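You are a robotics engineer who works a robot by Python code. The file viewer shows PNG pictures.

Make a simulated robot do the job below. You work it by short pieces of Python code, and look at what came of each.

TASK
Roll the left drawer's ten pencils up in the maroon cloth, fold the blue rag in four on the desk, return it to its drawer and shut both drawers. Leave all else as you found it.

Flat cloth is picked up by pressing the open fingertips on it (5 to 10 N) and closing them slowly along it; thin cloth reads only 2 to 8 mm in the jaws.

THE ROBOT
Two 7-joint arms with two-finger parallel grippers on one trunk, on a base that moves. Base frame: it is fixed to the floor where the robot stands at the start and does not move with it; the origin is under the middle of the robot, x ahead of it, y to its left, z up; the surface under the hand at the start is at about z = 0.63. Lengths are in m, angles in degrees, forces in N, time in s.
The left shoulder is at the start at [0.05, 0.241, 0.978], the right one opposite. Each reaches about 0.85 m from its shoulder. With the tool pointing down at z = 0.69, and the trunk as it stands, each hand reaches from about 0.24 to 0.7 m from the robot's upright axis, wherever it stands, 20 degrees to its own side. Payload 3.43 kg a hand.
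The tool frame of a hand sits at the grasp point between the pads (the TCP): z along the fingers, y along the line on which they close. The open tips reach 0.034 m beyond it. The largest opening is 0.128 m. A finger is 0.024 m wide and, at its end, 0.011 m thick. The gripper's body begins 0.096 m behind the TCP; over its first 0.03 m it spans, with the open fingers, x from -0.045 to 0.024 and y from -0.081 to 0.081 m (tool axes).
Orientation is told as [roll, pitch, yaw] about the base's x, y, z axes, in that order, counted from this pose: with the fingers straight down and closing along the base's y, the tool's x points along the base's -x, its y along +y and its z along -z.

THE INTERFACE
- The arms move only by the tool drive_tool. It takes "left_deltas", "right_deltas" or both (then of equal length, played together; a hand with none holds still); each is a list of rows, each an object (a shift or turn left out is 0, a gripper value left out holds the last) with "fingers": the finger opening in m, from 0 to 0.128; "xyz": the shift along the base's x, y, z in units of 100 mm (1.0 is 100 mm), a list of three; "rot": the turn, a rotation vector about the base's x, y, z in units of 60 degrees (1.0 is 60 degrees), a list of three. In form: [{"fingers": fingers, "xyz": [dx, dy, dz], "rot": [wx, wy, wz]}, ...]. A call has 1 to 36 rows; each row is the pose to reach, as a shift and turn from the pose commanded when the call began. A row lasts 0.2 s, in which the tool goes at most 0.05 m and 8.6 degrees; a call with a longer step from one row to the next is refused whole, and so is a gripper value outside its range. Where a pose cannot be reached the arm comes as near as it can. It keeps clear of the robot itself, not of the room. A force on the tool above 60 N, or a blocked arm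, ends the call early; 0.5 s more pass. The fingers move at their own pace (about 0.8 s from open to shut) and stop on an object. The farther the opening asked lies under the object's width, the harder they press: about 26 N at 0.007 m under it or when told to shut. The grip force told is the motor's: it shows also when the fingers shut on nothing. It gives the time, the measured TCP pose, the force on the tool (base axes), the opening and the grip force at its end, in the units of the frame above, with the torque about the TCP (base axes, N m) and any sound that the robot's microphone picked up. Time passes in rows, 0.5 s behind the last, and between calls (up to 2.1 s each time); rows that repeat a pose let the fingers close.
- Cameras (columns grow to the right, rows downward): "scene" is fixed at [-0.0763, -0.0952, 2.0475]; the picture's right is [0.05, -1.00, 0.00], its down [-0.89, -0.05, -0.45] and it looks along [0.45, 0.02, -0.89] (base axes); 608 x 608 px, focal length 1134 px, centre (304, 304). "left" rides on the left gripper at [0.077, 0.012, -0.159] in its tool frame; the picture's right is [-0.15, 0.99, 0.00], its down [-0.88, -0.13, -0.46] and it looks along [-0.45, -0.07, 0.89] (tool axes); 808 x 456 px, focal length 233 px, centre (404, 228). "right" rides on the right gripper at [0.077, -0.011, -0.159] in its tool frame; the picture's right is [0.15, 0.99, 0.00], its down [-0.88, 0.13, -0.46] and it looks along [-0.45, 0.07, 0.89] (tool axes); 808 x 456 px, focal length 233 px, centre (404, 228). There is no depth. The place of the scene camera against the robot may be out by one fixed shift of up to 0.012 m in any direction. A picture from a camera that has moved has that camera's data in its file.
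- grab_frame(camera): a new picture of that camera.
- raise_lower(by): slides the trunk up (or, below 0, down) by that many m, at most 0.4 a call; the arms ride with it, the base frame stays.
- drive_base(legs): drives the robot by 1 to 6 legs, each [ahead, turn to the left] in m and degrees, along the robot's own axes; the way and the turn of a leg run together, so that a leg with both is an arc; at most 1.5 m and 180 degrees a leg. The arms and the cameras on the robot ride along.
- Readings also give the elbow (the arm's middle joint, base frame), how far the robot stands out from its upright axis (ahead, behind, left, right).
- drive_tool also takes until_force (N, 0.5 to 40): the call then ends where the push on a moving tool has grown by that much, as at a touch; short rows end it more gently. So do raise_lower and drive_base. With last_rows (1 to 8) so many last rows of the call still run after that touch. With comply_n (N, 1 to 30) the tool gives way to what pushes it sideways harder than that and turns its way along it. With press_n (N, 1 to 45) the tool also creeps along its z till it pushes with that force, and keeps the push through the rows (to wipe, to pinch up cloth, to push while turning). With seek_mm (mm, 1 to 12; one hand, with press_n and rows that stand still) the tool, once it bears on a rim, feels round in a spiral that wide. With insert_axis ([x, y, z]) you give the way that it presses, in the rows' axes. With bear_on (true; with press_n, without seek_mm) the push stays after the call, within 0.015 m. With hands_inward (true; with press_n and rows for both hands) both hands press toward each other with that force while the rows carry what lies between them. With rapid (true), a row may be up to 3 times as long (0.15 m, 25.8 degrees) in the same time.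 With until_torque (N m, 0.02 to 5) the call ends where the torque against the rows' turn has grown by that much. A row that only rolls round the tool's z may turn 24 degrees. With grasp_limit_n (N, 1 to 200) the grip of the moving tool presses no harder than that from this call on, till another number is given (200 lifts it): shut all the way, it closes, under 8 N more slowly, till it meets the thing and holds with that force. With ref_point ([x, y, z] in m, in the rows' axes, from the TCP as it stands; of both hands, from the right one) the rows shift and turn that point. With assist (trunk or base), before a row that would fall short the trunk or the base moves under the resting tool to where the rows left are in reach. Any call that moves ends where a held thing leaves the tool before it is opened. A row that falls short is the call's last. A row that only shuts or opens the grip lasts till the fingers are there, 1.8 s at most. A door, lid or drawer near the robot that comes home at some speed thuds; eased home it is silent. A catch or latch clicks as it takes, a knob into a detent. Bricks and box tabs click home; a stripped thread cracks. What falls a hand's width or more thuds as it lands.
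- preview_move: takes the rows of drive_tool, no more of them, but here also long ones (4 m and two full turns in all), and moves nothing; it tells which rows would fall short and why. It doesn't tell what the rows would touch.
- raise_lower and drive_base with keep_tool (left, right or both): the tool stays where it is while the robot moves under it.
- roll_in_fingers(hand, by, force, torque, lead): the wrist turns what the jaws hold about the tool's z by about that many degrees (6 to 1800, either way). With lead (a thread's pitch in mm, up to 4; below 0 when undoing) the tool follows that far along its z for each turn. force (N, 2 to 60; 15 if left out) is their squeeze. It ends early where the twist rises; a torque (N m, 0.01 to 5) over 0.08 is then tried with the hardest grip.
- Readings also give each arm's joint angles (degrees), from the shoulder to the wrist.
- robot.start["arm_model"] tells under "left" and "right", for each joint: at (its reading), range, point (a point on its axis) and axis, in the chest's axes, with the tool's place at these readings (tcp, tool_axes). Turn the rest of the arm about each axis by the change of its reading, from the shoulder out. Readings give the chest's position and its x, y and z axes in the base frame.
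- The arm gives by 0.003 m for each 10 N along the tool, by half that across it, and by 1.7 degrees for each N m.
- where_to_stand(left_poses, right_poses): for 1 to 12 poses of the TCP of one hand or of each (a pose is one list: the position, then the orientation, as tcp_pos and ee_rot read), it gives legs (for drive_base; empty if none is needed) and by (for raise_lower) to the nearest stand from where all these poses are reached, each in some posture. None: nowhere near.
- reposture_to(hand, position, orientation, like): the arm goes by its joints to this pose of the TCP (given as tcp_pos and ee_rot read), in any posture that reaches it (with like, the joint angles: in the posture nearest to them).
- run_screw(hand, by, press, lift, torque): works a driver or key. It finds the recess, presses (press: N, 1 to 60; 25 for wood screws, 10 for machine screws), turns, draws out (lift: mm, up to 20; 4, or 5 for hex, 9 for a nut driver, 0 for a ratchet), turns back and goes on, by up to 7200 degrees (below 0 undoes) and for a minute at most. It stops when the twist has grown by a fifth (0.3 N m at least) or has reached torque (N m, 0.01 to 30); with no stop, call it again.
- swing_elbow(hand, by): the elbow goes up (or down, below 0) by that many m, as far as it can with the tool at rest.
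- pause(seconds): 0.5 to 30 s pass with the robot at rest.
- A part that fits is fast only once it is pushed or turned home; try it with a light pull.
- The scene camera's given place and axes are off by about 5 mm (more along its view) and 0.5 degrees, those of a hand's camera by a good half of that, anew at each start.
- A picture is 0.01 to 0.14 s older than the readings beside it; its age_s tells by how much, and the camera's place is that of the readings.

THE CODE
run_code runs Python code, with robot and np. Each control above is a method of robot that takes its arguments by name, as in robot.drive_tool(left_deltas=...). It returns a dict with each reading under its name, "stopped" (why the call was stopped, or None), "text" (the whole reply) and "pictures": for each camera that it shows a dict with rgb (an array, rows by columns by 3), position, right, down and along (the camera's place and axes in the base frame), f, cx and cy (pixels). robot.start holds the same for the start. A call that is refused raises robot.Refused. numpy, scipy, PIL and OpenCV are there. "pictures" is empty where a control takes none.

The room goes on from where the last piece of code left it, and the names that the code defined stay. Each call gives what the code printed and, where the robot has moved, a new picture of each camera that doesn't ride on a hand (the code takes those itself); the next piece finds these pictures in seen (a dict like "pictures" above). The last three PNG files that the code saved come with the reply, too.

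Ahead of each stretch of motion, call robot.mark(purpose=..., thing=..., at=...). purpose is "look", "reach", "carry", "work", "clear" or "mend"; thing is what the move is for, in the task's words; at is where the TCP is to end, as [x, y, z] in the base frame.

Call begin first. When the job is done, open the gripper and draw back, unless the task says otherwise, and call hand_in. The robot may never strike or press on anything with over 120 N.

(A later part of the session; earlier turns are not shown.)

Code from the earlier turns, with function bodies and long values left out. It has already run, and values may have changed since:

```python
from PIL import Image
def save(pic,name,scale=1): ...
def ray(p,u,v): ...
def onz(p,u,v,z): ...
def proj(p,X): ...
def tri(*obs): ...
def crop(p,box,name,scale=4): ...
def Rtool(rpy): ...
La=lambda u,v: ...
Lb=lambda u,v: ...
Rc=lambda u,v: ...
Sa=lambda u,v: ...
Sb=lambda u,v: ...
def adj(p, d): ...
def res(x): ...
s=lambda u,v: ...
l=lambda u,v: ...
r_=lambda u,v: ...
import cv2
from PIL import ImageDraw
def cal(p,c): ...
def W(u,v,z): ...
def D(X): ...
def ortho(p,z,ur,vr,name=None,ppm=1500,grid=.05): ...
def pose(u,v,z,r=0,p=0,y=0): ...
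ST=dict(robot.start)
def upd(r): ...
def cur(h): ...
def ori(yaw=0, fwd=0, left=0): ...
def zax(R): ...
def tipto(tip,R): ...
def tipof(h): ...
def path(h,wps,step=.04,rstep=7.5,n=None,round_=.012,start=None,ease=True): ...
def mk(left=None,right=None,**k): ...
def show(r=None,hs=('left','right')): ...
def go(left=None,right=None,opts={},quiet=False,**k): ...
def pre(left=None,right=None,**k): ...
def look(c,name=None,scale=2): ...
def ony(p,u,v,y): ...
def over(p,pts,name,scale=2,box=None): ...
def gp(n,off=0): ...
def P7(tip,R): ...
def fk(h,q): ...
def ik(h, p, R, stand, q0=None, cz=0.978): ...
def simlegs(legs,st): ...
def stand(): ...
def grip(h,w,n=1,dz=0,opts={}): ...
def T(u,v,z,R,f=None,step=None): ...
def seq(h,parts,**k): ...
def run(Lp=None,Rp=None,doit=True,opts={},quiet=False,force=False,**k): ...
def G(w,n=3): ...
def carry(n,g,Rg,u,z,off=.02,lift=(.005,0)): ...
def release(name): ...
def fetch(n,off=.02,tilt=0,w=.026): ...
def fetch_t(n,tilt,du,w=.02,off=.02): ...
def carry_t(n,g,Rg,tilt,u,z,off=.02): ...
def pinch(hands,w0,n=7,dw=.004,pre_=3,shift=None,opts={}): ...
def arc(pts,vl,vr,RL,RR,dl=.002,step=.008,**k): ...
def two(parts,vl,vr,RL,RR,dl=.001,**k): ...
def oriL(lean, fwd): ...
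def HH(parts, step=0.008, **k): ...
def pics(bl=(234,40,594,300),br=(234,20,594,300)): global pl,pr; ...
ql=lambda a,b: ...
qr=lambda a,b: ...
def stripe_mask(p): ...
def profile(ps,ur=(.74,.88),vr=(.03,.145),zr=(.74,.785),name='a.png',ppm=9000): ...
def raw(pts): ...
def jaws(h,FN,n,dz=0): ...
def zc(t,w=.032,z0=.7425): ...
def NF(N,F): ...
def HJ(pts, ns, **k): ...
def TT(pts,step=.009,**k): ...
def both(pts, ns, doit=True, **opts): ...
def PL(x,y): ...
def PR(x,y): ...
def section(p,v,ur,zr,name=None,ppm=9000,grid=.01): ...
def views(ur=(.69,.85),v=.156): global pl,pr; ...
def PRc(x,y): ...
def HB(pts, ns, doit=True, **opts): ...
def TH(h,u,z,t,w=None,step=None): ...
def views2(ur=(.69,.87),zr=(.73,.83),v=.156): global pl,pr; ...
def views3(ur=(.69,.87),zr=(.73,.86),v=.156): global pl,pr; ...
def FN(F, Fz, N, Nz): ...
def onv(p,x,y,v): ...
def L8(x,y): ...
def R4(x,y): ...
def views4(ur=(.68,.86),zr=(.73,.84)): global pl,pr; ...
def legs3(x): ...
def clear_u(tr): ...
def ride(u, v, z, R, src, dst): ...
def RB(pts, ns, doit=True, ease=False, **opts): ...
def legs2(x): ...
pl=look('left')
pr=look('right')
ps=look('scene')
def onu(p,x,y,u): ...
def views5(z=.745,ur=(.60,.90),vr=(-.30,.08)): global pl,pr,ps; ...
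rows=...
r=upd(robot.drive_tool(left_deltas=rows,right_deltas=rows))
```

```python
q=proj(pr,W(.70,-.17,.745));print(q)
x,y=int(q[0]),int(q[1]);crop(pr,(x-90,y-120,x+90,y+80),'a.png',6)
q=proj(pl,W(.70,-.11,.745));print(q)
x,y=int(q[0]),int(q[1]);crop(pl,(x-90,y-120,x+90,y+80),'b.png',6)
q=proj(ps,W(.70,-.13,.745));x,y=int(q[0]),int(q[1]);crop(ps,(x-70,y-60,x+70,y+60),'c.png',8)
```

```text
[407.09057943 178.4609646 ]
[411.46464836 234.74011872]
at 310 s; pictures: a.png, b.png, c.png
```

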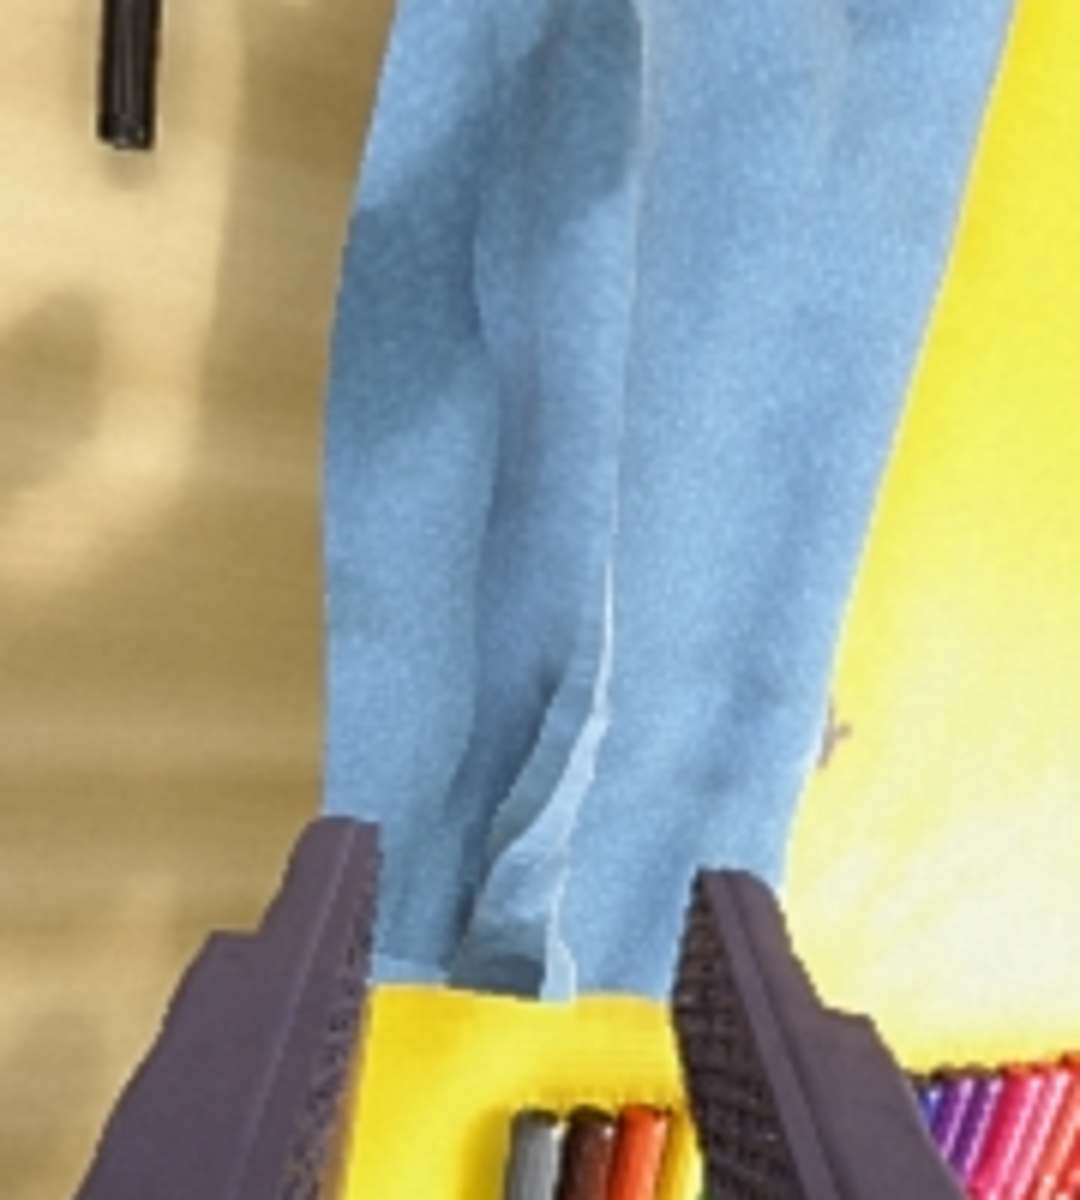

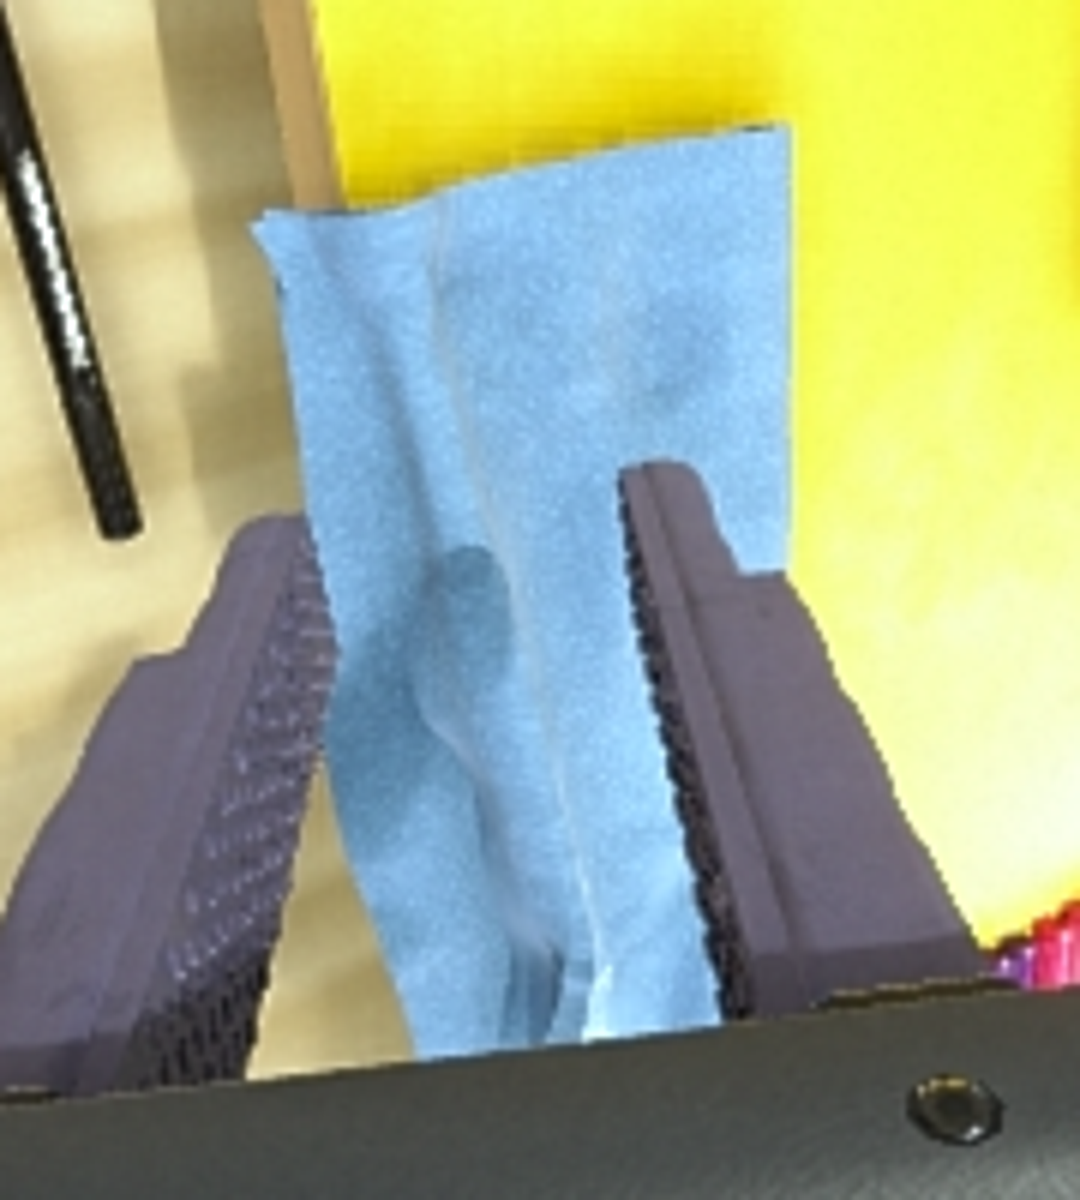

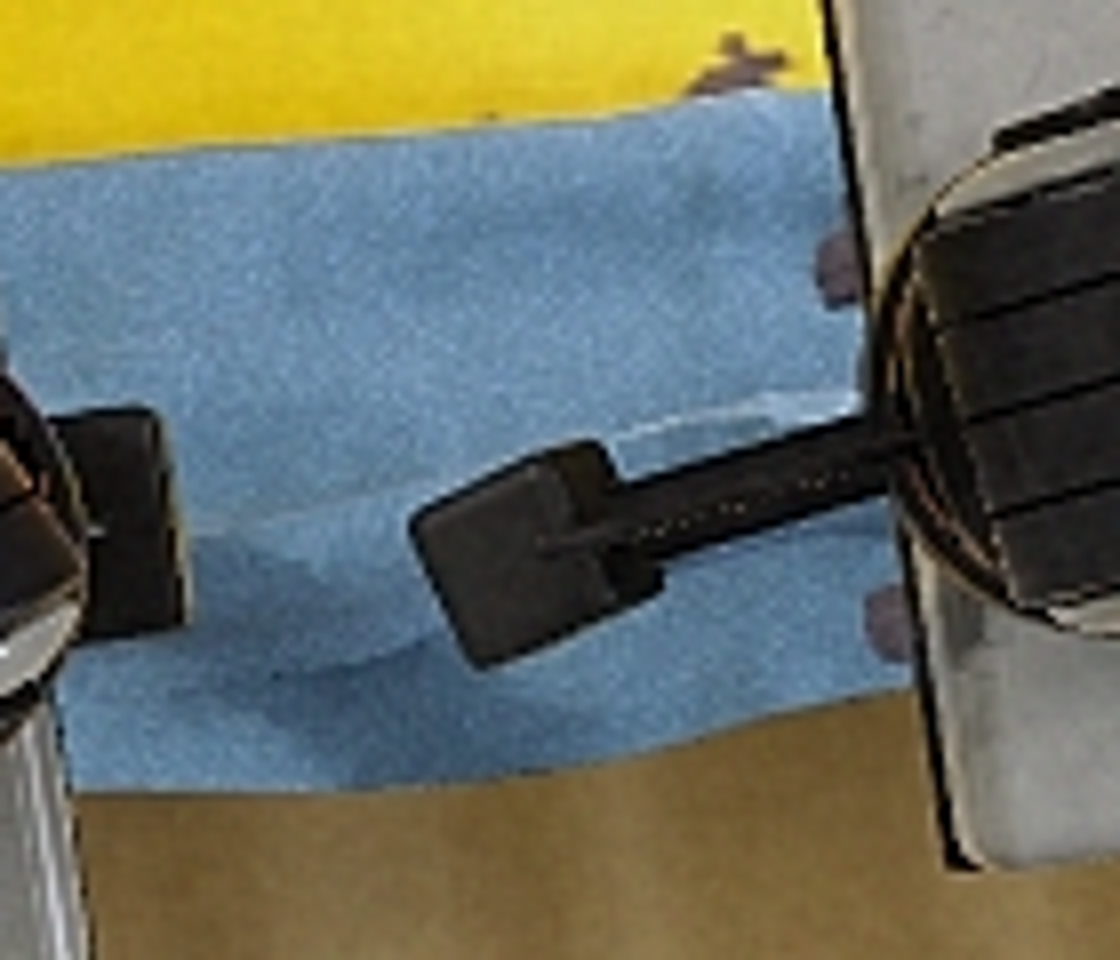

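```python
pl=look('left');pr=look('right');ps=look('scene')
print(D(pr['position']),D(pl['position']),D(ps['position']))
def enh(p,box,name,scale=8):
    a=p['rgb'][box[1]:box[3],box[0]:box[2]].astype(float);g=a[...,0]*.5+a[...,1]*.3+a[...,2]*.2
    m=(a[...,2]>a[...,0]+20);lo,hi=np.percentile(g[m],[.5,99.8]);g=np.clip((g-lo)/(hi-lo),0,1)*255
    g=cv2.GaussianBlur(g,(0,0),.6)
    im=Image.fromarray(g.astype('u1')).resize((g.shape[1]*scale,g.shape[0]*scale),Image.BICUBIC).convert('RGB');d=ImageDraw.Draw(im)
    for x in range((box[0]//10+1)*10,box[2],10): d.text(((x-box[0])*scale,0),str(x),fill=(255,0,0),font_size=14);d.line([((x-box[0])*scale,14),((x-box[0])*scale,24)],fill=(255,0,0))
    for y in range((box[1]//10+1)*10,box[3],10): d.text((0,(y-box[1])*scale),str(y),fill=(255,0,0),font_size=14);d.line([(0,(y-box[1])*scale),(34,(y-box[1])*scale)],fill=(255,0,0))
    im.save(name)
enh(pr,(355,110,460,235),'a.png',9);enh(pl,(365,190,460,300),'b.png',9)
```

```text
[ 0.54737081 -0.11893947  0.97851128] [0.56507142 0.05413001 0.98719271] [-0.09194327 -0.08483667  2.04200476]
at 310 s; pictures: a.png, b.png
```

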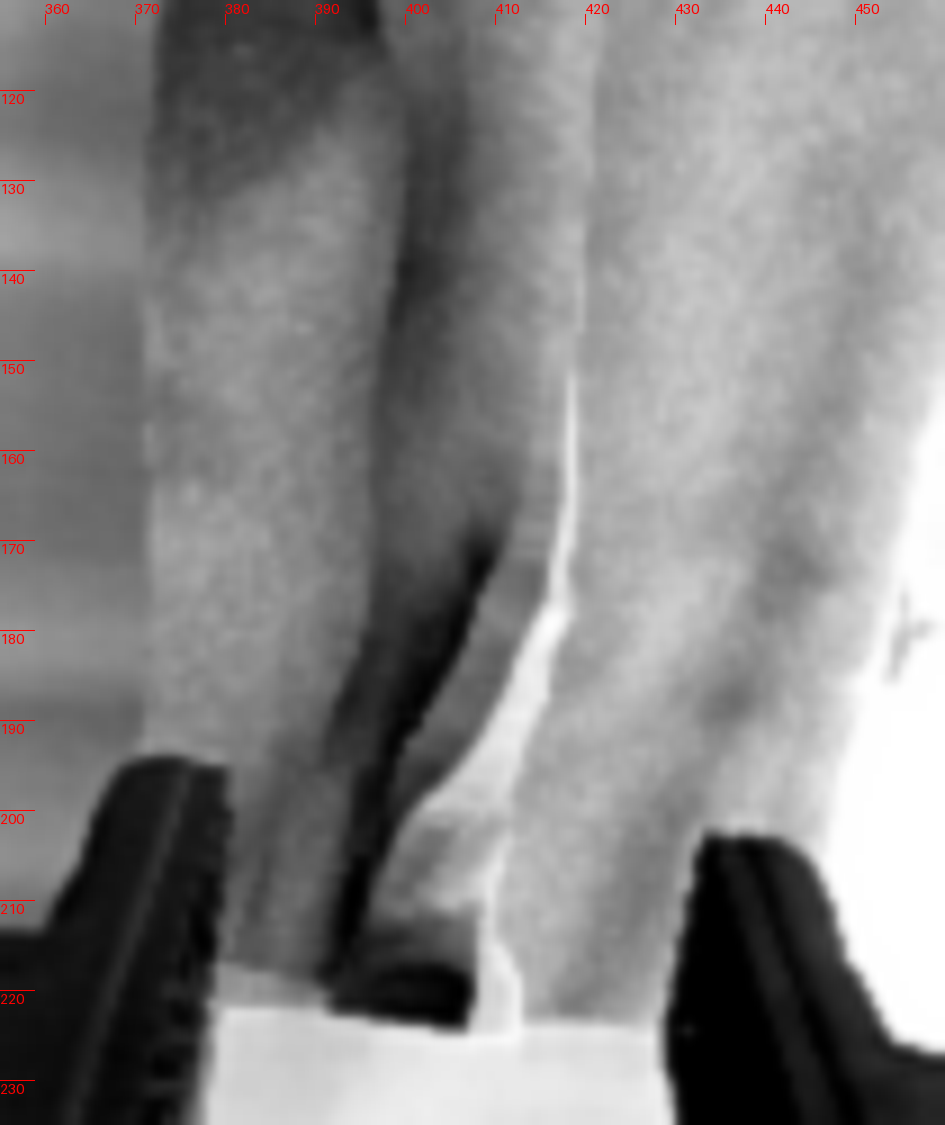

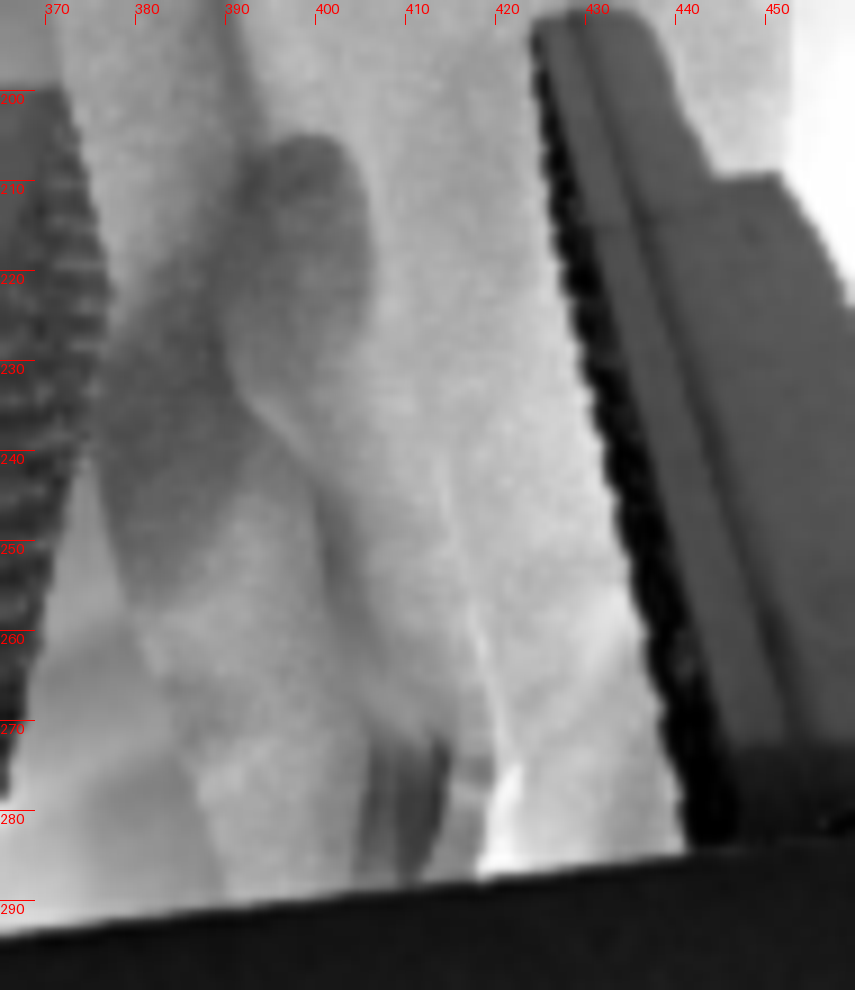

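```python
for a,b in [((417,177),(421.5,275)),((409.5,168.5),(413.5,271.5)),((396,170),(405.5,272)),((413,173),(417,275))]:
    X,e=tri((pr,*a),(pl,*b));print(D(X).round(4),e)
for a in [(391,222),(391,219),(407,224.5),(412,224),(398,140),(396,165),(391,192),(395,118),(371,130),(371,190),(379,221.5)]:
    print(a,[D(onz(pr,*a,z)).round(4)[:2] for z in (.745,.755,.765)])
section(pr,-.228,(.66,.76),(.735,.785),'a.png',ppm=9000)
enh(ps,(195,165,305,260),'b.png',10)
```

```text
[ 0.6951 -0.1621  0.7705] [0.0004, 0.0004]
[ 0.6864 -0.1545  0.7656] [0.0008, 0.0008]
[ 0.679  -0.1598  0.753 ] [0.0004, 0.0004]
[ 0.6881 -0.1579  0.7712] [0.0008, 0.0008]
(391, 222) [array([ 0.6879, -0.2259]), array([ 0.6819, -0.2213]), array([ 0.6759, -0.2167])]
(391, 219) [array([ 0.6872, -0.2218]), array([ 0.6812, -0.2174]), array([ 0.6752, -0.213 ])]
(407, 224.5) [array([ 0.7128, -0.2307]), array([ 0.7057, -0.2259]), array([ 0.6986, -0.2211])]
(412, 224) [array([ 0.7207, -0.2303]), array([ 0.7132, -0.2256]), array([ 0.7058, -0.2208])]
(398, 140) [array([ 0.6797, -0.1292]), array([ 0.674 , -0.1288]), array([ 0.6683, -0.1283])]
(396, 165) [array([ 0.6821, -0.1557]), array([ 0.6763, -0.1541]), array([ 0.6706, -0.1525])]
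(391, 192) [array([ 0.6812, -0.1871]), array([ 0.6754, -0.1842]), array([ 0.6697, -0.1813])]
(395, 118) [array([ 0.6722, -0.1087]), array([ 0.6668, -0.1092]), array([ 0.6615, -0.1096])]
(371, 130) [array([ 0.6474, -0.1241]), array([ 0.6432, -0.1239]), array([ 0.6389, -0.1236])]
(371, 190) [array([ 0.6555, -0.1855]), array([ 0.6508, -0.1826]), array([ 0.6462, -0.1798])]
(379, 221.5) [array([ 0.6711, -0.2244]), array([ 0.6658, -0.2199]), array([ 0.6605, -0.2154])]
at 310 s; pictures: a.png, b.png
```

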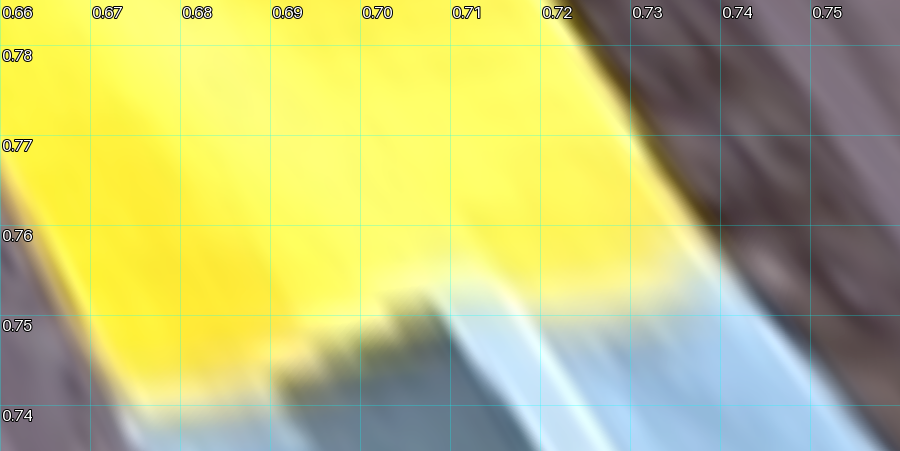

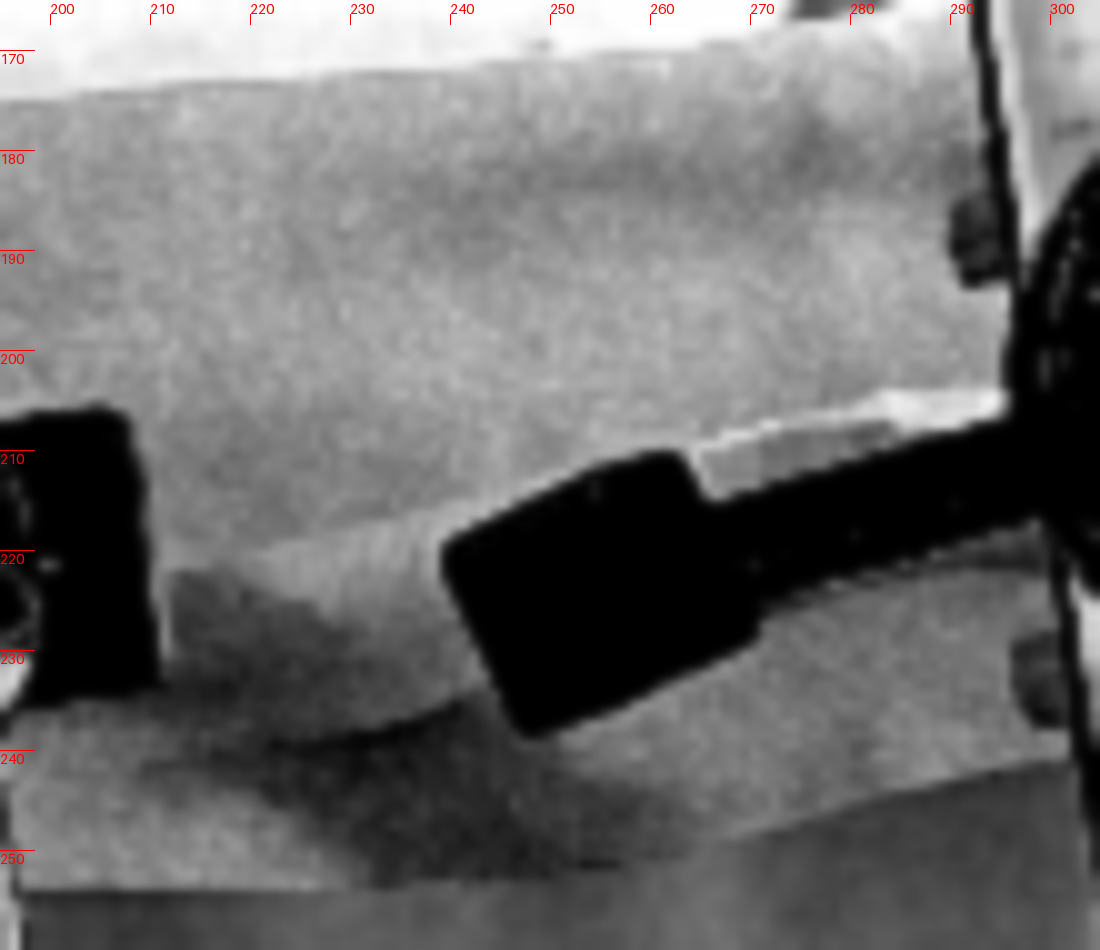

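```python
pr0,pl0=pr,pl
robot.mark(purpose='mend',thing='blue rag',at=tipto(W(.707,-.197,.762),ori(-90)).round(3).tolist())
r=run(None,[[T(.692,-.193,.800,oriL(0,10),.066),T(.707,-.197,.762,oriL(0,0),.076)]],step=.02)
pr=look('right');pl=look('left')
q=proj(pr,W(.70,-.18,.745));print(q)
x,y=int(q[0]),int(q[1]);enh(pr,(x-60,y-80,x+60,y+55),'a.png',8);crop(pr,(x-110,y-130,x+110,y+80),'b.png',5)
```

```text
right tip(uvz) [ 0.7065 -0.1961  0.7618] rot [-0.2, 0.1, -80.1] F [-1.3, -1.1, 1.1] w 0.076 g 0.2 elbow [0.602, -0.341, 1.062] q [107.7, -6.8, -112.8, 52.2, -60.4, 82.4, -32.2]
["right joints allow a turn about the tool's z of: [210.0, -140.0]"] t 311.7 base [0.2205, -0.2427, 14.4] chest z 0.9762
[399.7772324  187.92024982]
at 312 s; pictures: scene, a.png, b.png
```

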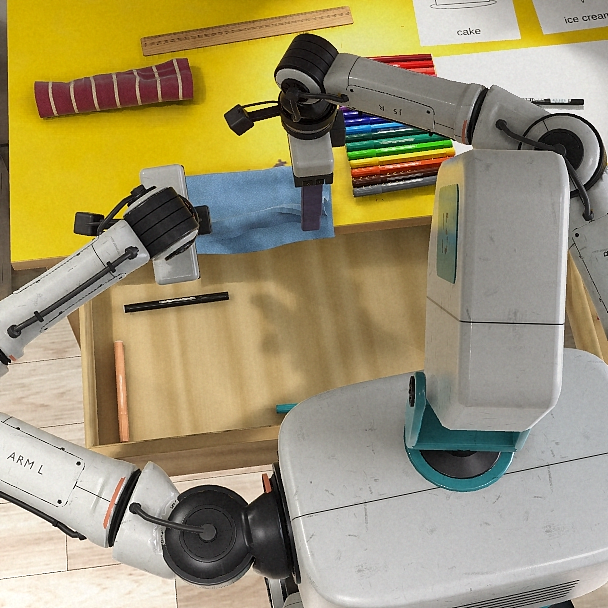

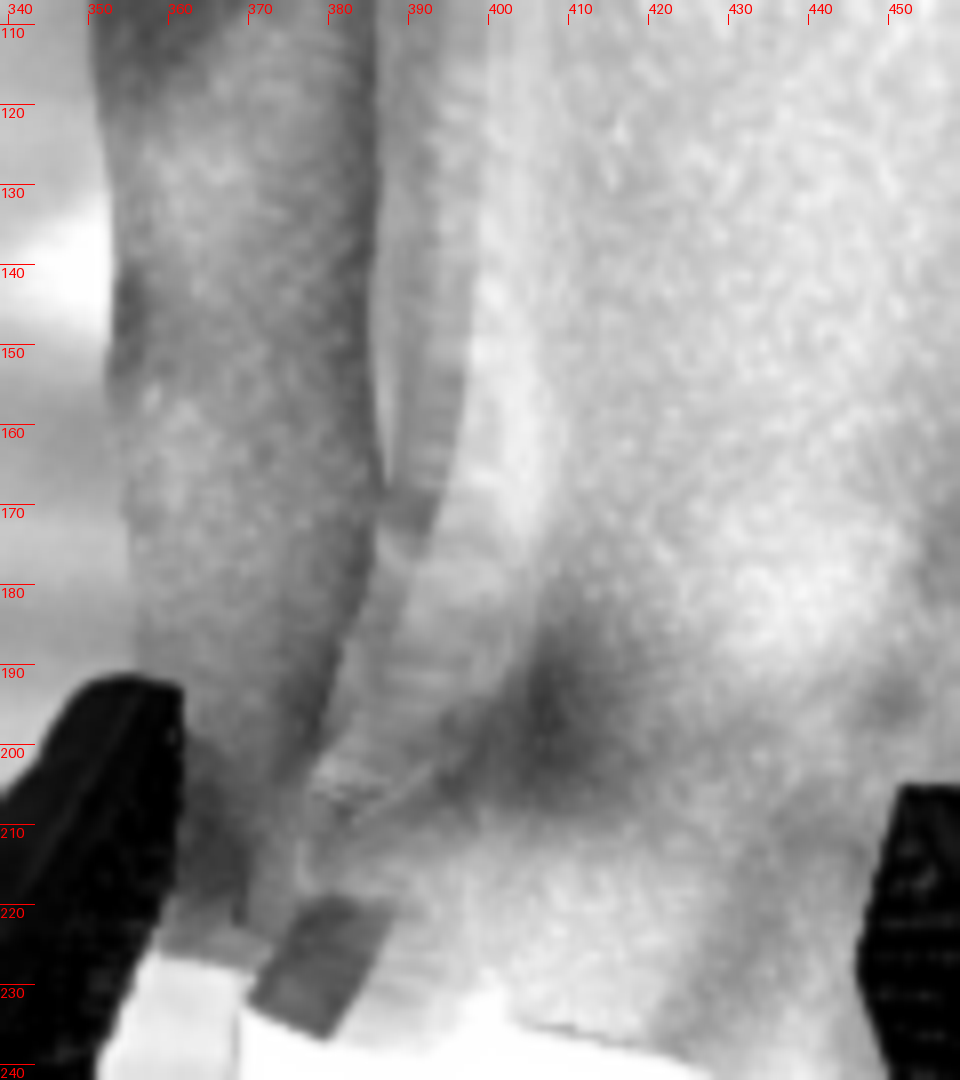

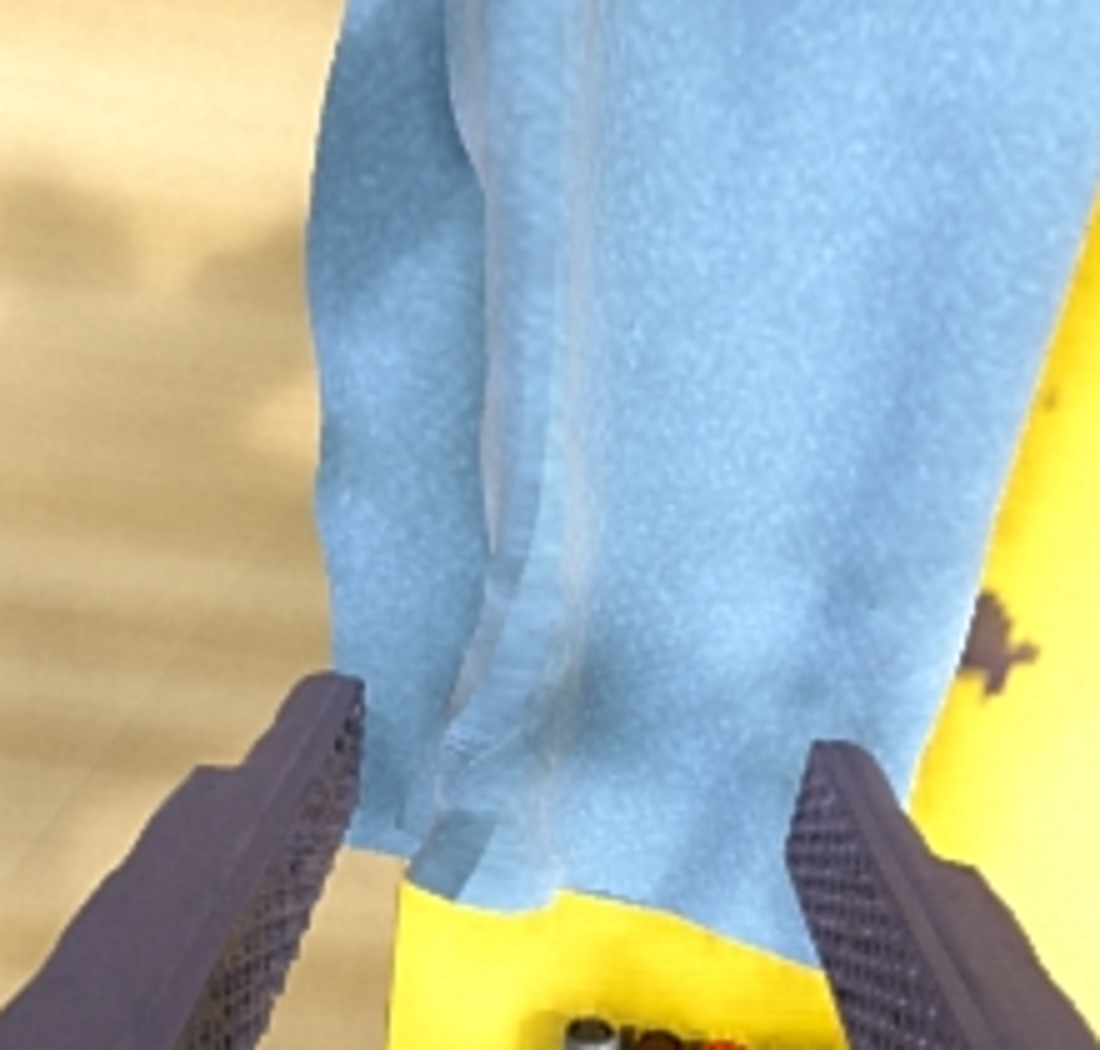

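```python
for a,b in [((370,232),(391,222)),((380,237),(407,224.5)),((373,225),(391,219)),((388.5,220),(408,211.5)),((379,219),(395,212)),((392,238.5),(412,224)),((377,206),(400,200)),((386.5,168),(409.5,168.5)),((369,222),(386,218))]:
    X,e=tri((pr,*a),(pr0,*b));print(a,D(X).round(4),e)
for a in [(369,222),(369,214),(373,225),(358,226),(403,234),(384,150),(379,200)]:
    print(a,[D(onz(pr,*a,z)).round(4)[:2] for z in (.743,.747,.755)])
enh(pr,(350,180,415,245),'a.png',14);enh(pr0,(370,180,425,230),'b.png',16)
ps=look('scene');enh(ps,(235,185,345,260),'c.png',10)
```

```text
(370, 232) [ 0.678  -0.2191  0.7621] [0.0009, 0.0009]
(380, 237) [ 0.6884 -0.2143  0.7795] [0.0001, 0.0001]
(373, 225) [ 0.6798 -0.2158  0.757 ] [0.0006, 0.0006]
(388.5, 220) [ 0.6937 -0.2026  0.7689] [0.0001, 0.0001]
(379, 219) [ 0.6847 -0.2085  0.7558] [0.0003, 0.0003]
(392, 238.5) [ 0.6986 -0.2165  0.7749] [0.0004, 0.0004]
(377, 206) [ 0.6824 -0.191   0.7661] [0.0011, 0.0011]
(386.5, 168) [ 0.6869 -0.1567  0.7668] [0.0022, 0.0022]
(369, 222) [ 0.6754 -0.2159  0.7524] [0.001, 0.001]
(369, 222) [array([ 0.6744, -0.2194]), array([ 0.6748, -0.2174]), array([ 0.6757, -0.2136])]
(369, 214) [array([ 0.6738, -0.2108]), array([ 0.6742, -0.209 ]), array([ 0.6751, -0.2054])]
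(373, 225) [array([ 0.6786, -0.2221]), array([ 0.6789, -0.2201]), array([ 0.6796, -0.2161])]
(358, 226) [array([ 0.6638, -0.2253]), array([ 0.6644, -0.2233]), array([ 0.6657, -0.2192])]
(403, 234) [array([ 0.7096, -0.2279]), array([ 0.7094, -0.2258]), array([ 0.7089, -0.2216])]
(384, 150) [array([ 0.6822, -0.1492]), array([ 0.6825, -0.1486]), array([ 0.683 , -0.1474])]
(379, 200) [array([ 0.6821, -0.1951]), array([ 0.6824, -0.1936]), array([ 0.6829, -0.1906])]
at 312 s; pictures: a.png, b.png, c.png
```

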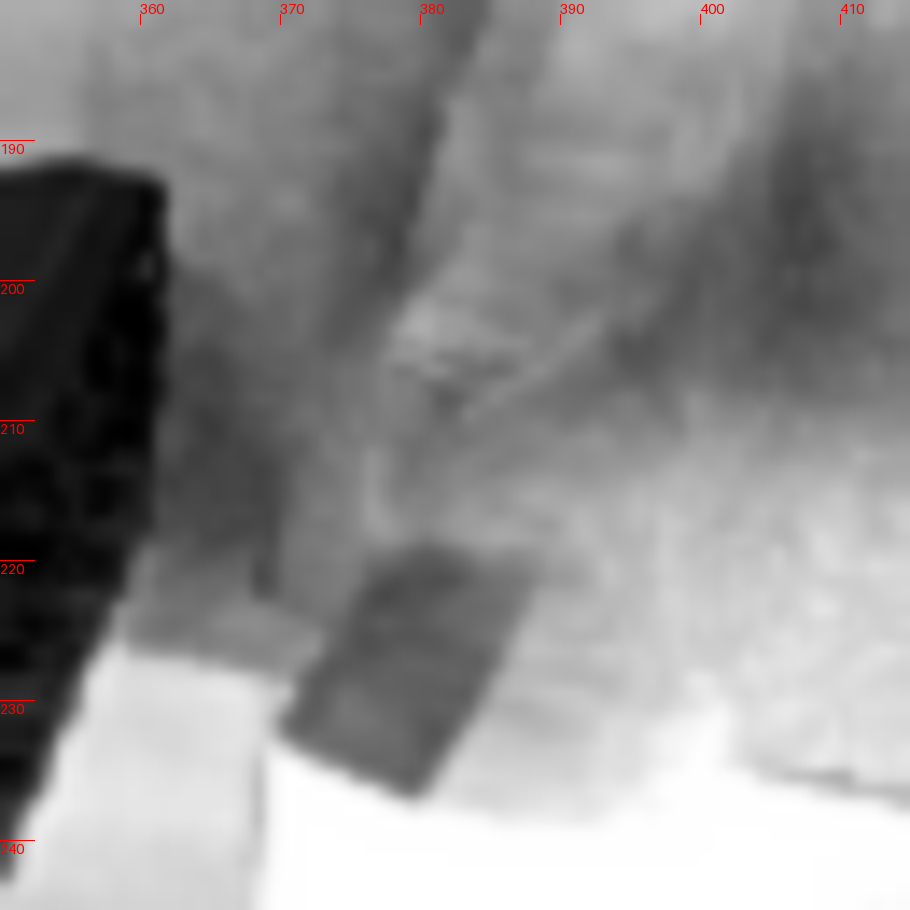

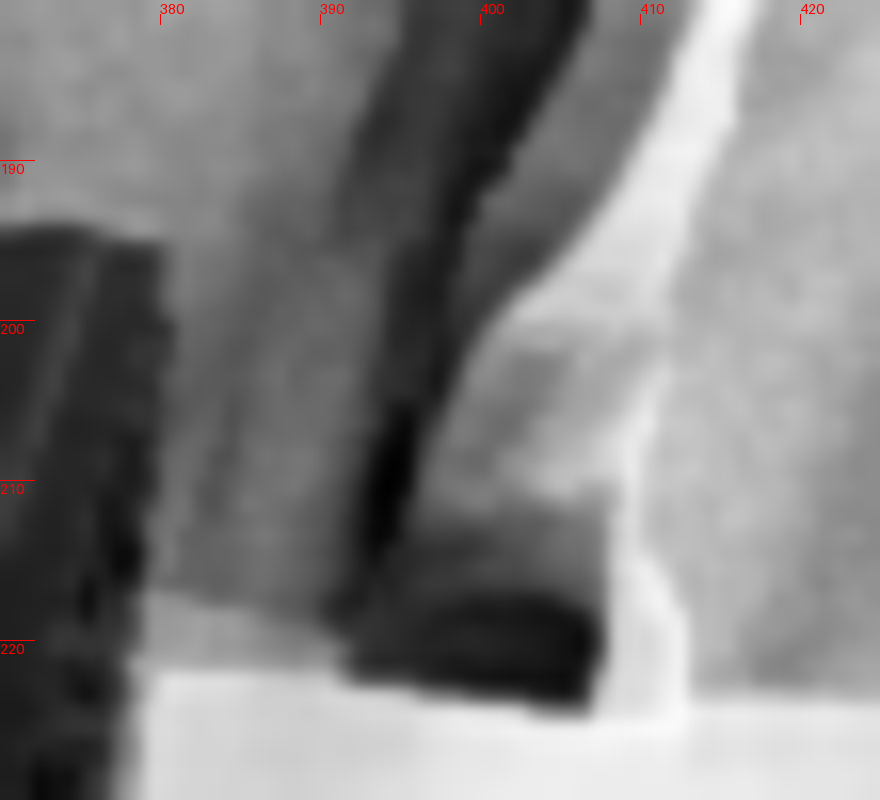

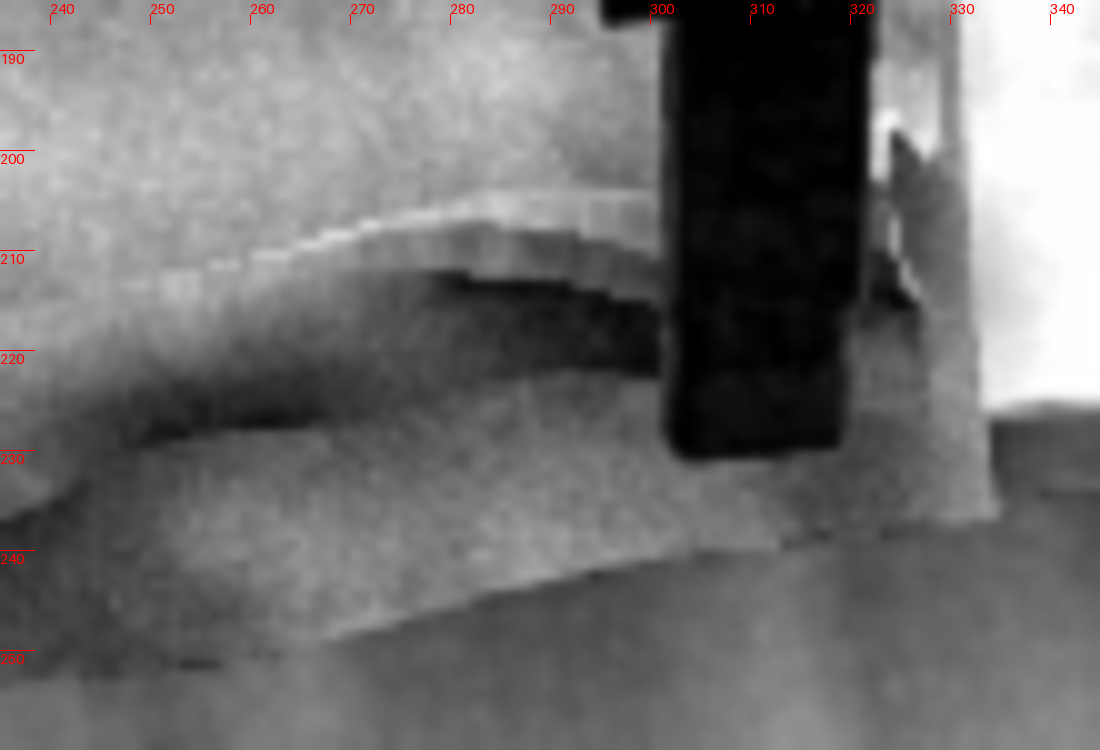

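```python
for a,b in [((380,237),(324,197.5)),((370,232),(326.5,215)),((369,222),(328,226)),((403,234),(328.5,199))]:
    X,e=tri((pr,*a),(ps,*b));print(a,D(X).round(4),e)
for a in [(334.5,237),(328,226),(327,216),(333,226)]:
    print(a,[D(onz(ps,*a,z)).round(4)[:2] for z in (.735,.741,.747,.755)])
crop(ps,(300,150,350,245),'c.png',12)
section(pr,-.216,(.66,.76),(.735,.80),'a.png',ppm=9000)
ortho(ps,.743,(.62,.82),(-.28,.04),'os.png',ppm=3500,grid=.02);
```

```text
(380, 237) [ 0.6901 -0.2145  0.7843] [0.0029, 0.0029]
(370, 232) [ 0.6781 -0.2189  0.7638] [0.0003, 0.0003]
(369, 222) [ 0.6742 -0.2205  0.741 ] [0.0001, 0.0001]
(403, 234) [ 0.7098 -0.2253  0.7499] [0.0011, 0.0011]
(334.5, 237) [array([ 0.6599, -0.2275]), array([ 0.6564, -0.2268]), array([ 0.653 , -0.2262]), array([ 0.6484, -0.2253])]
(328, 226) [array([ 0.6778, -0.2212]), array([ 0.6743, -0.2206]), array([ 0.6708, -0.22  ]), array([ 0.6661, -0.2191])]
(327, 216) [array([ 0.6935, -0.222 ]), array([ 0.6899, -0.2214]), array([ 0.6863, -0.2208]), array([ 0.6815, -0.2199])]
(333, 226) [array([ 0.677 , -0.2279]), array([ 0.6735, -0.2272]), array([ 0.6699, -0.2266]), array([ 0.6652, -0.2257])]
at 312 s; pictures: c.png, a.png, os.png
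```

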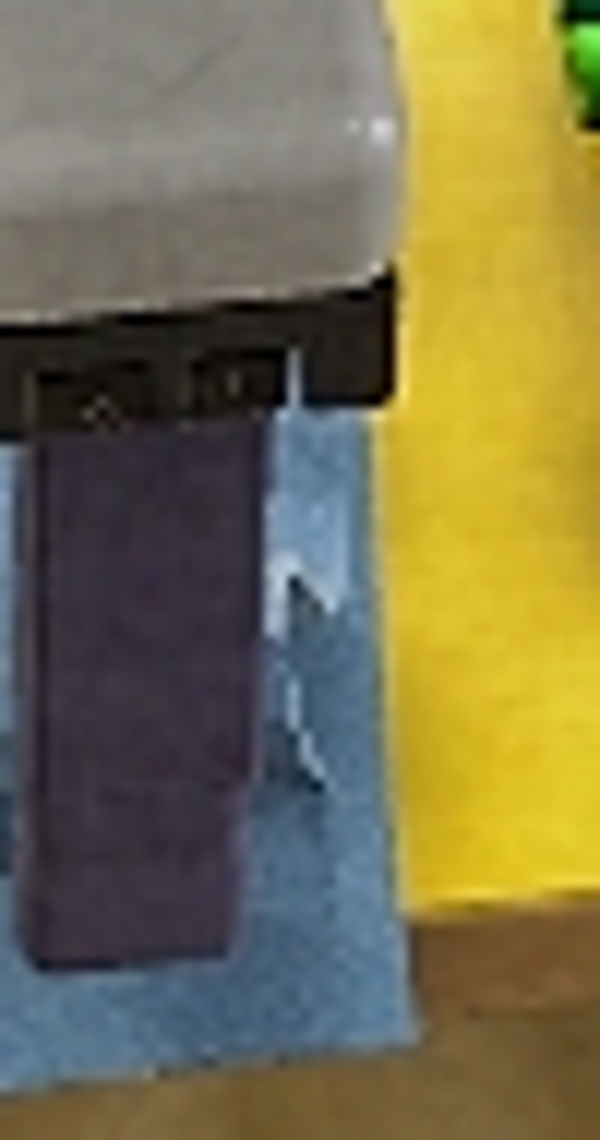

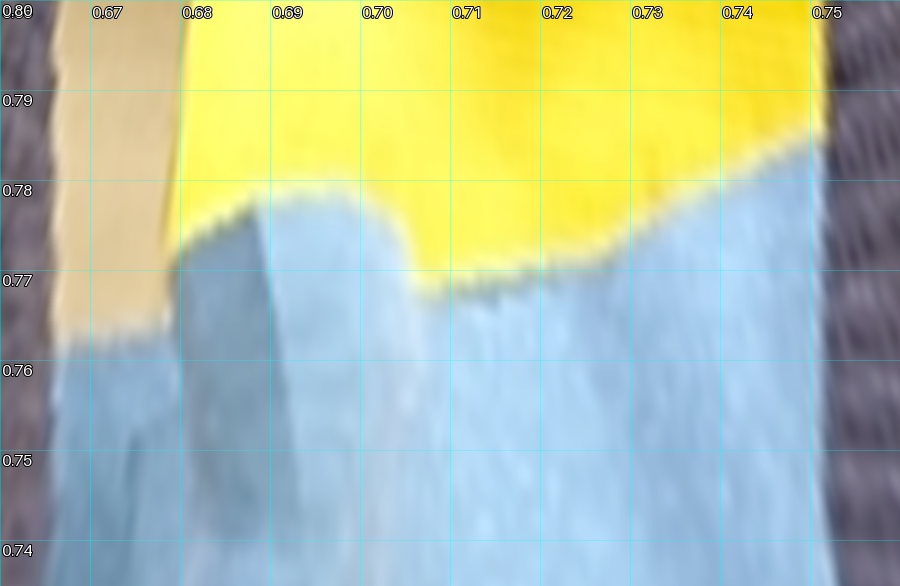

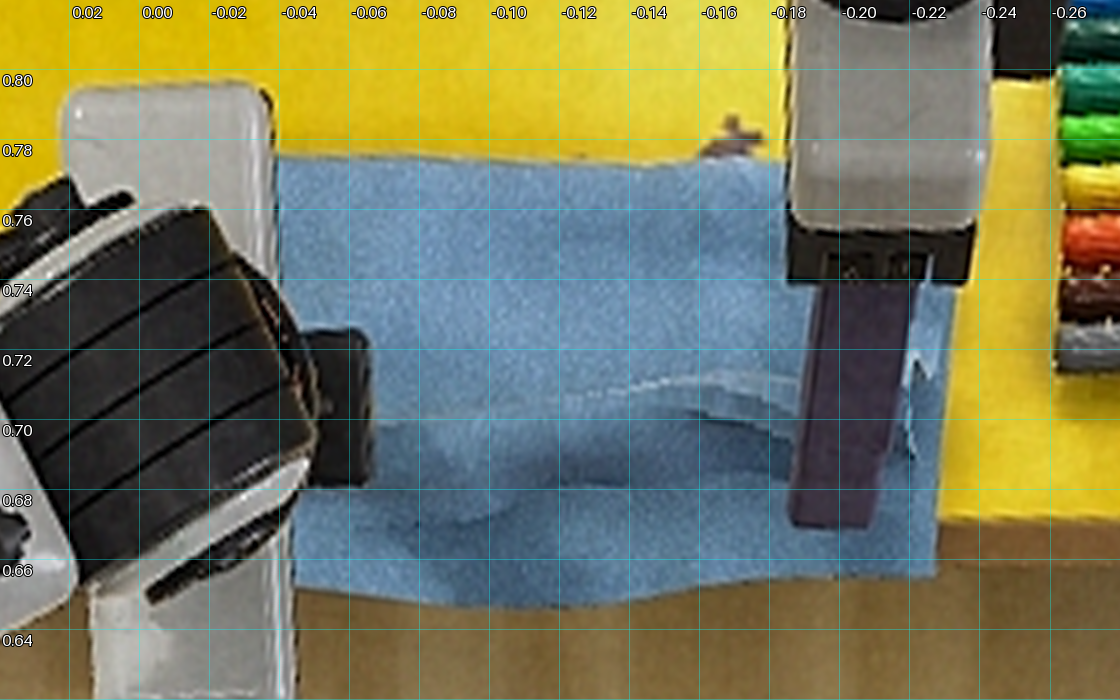

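```python
def jaws2(h,K,ns):
    # K: (far pad u, near pad u, tip z)
    t0=D(tipof(h));w0=ST[h+'_width'];K=np.array([(t0[0]+w0/2,t0[0]-w0/2,t0[2])]+K);rows=[]
    for i,n in enumerate(ns):
        for t in np.arange(1,n+1)/n:
            F,N,z=K[i]*(1-t)+K[i+1]*t;rows.append({'xyz':(W((F+N)/2-t0[0],0,z-t0[2])*10).round(5).tolist(),'fingers':round(float(F-N),4)})
    return rows
robot.mark(purpose='mend',thing='blue rag',at=tipto(W(.725,-.196,.752),ori(-90)).round(3).tolist())
r=upd(robot.drive_tool(right_deltas=jaws2('right',[(.749,.681,.7585),(.751,.699,.7525)],[2,3])));show(r,['right'])
pr1=pr;pr=look('right');ps=look('scene')
q=proj(pr,W(.70,-.18,.745));x,y=int(q[0]),int(q[1]);enh(pr,(x-60,y-80,x+70,y+55),'a.png',8);crop(pr,(x-110,y-130,x+110,y+80),'b.png',5)
enh(ps,(235,175,345,260),'c.png',10)
```

```text
right tip(uvz) [ 0.7254 -0.1966  0.7525] rot [-0.3, 0.1, -80.0] F [-1.5, -0.2, 0.6] w 0.052 g 0.0 elbow [0.6, -0.327, 1.046] q [104.9, -9.3, -113.3, 44.1, -60.9, 83.8, -36.8]
["right joints allow a turn about the tool's z of: [210.0, -130.0]"] t 313.0 base [0.2205, -0.2427, 14.4] chest z 0.9762
at 313 s; pictures: scene, a.png, b.png, c.png
```

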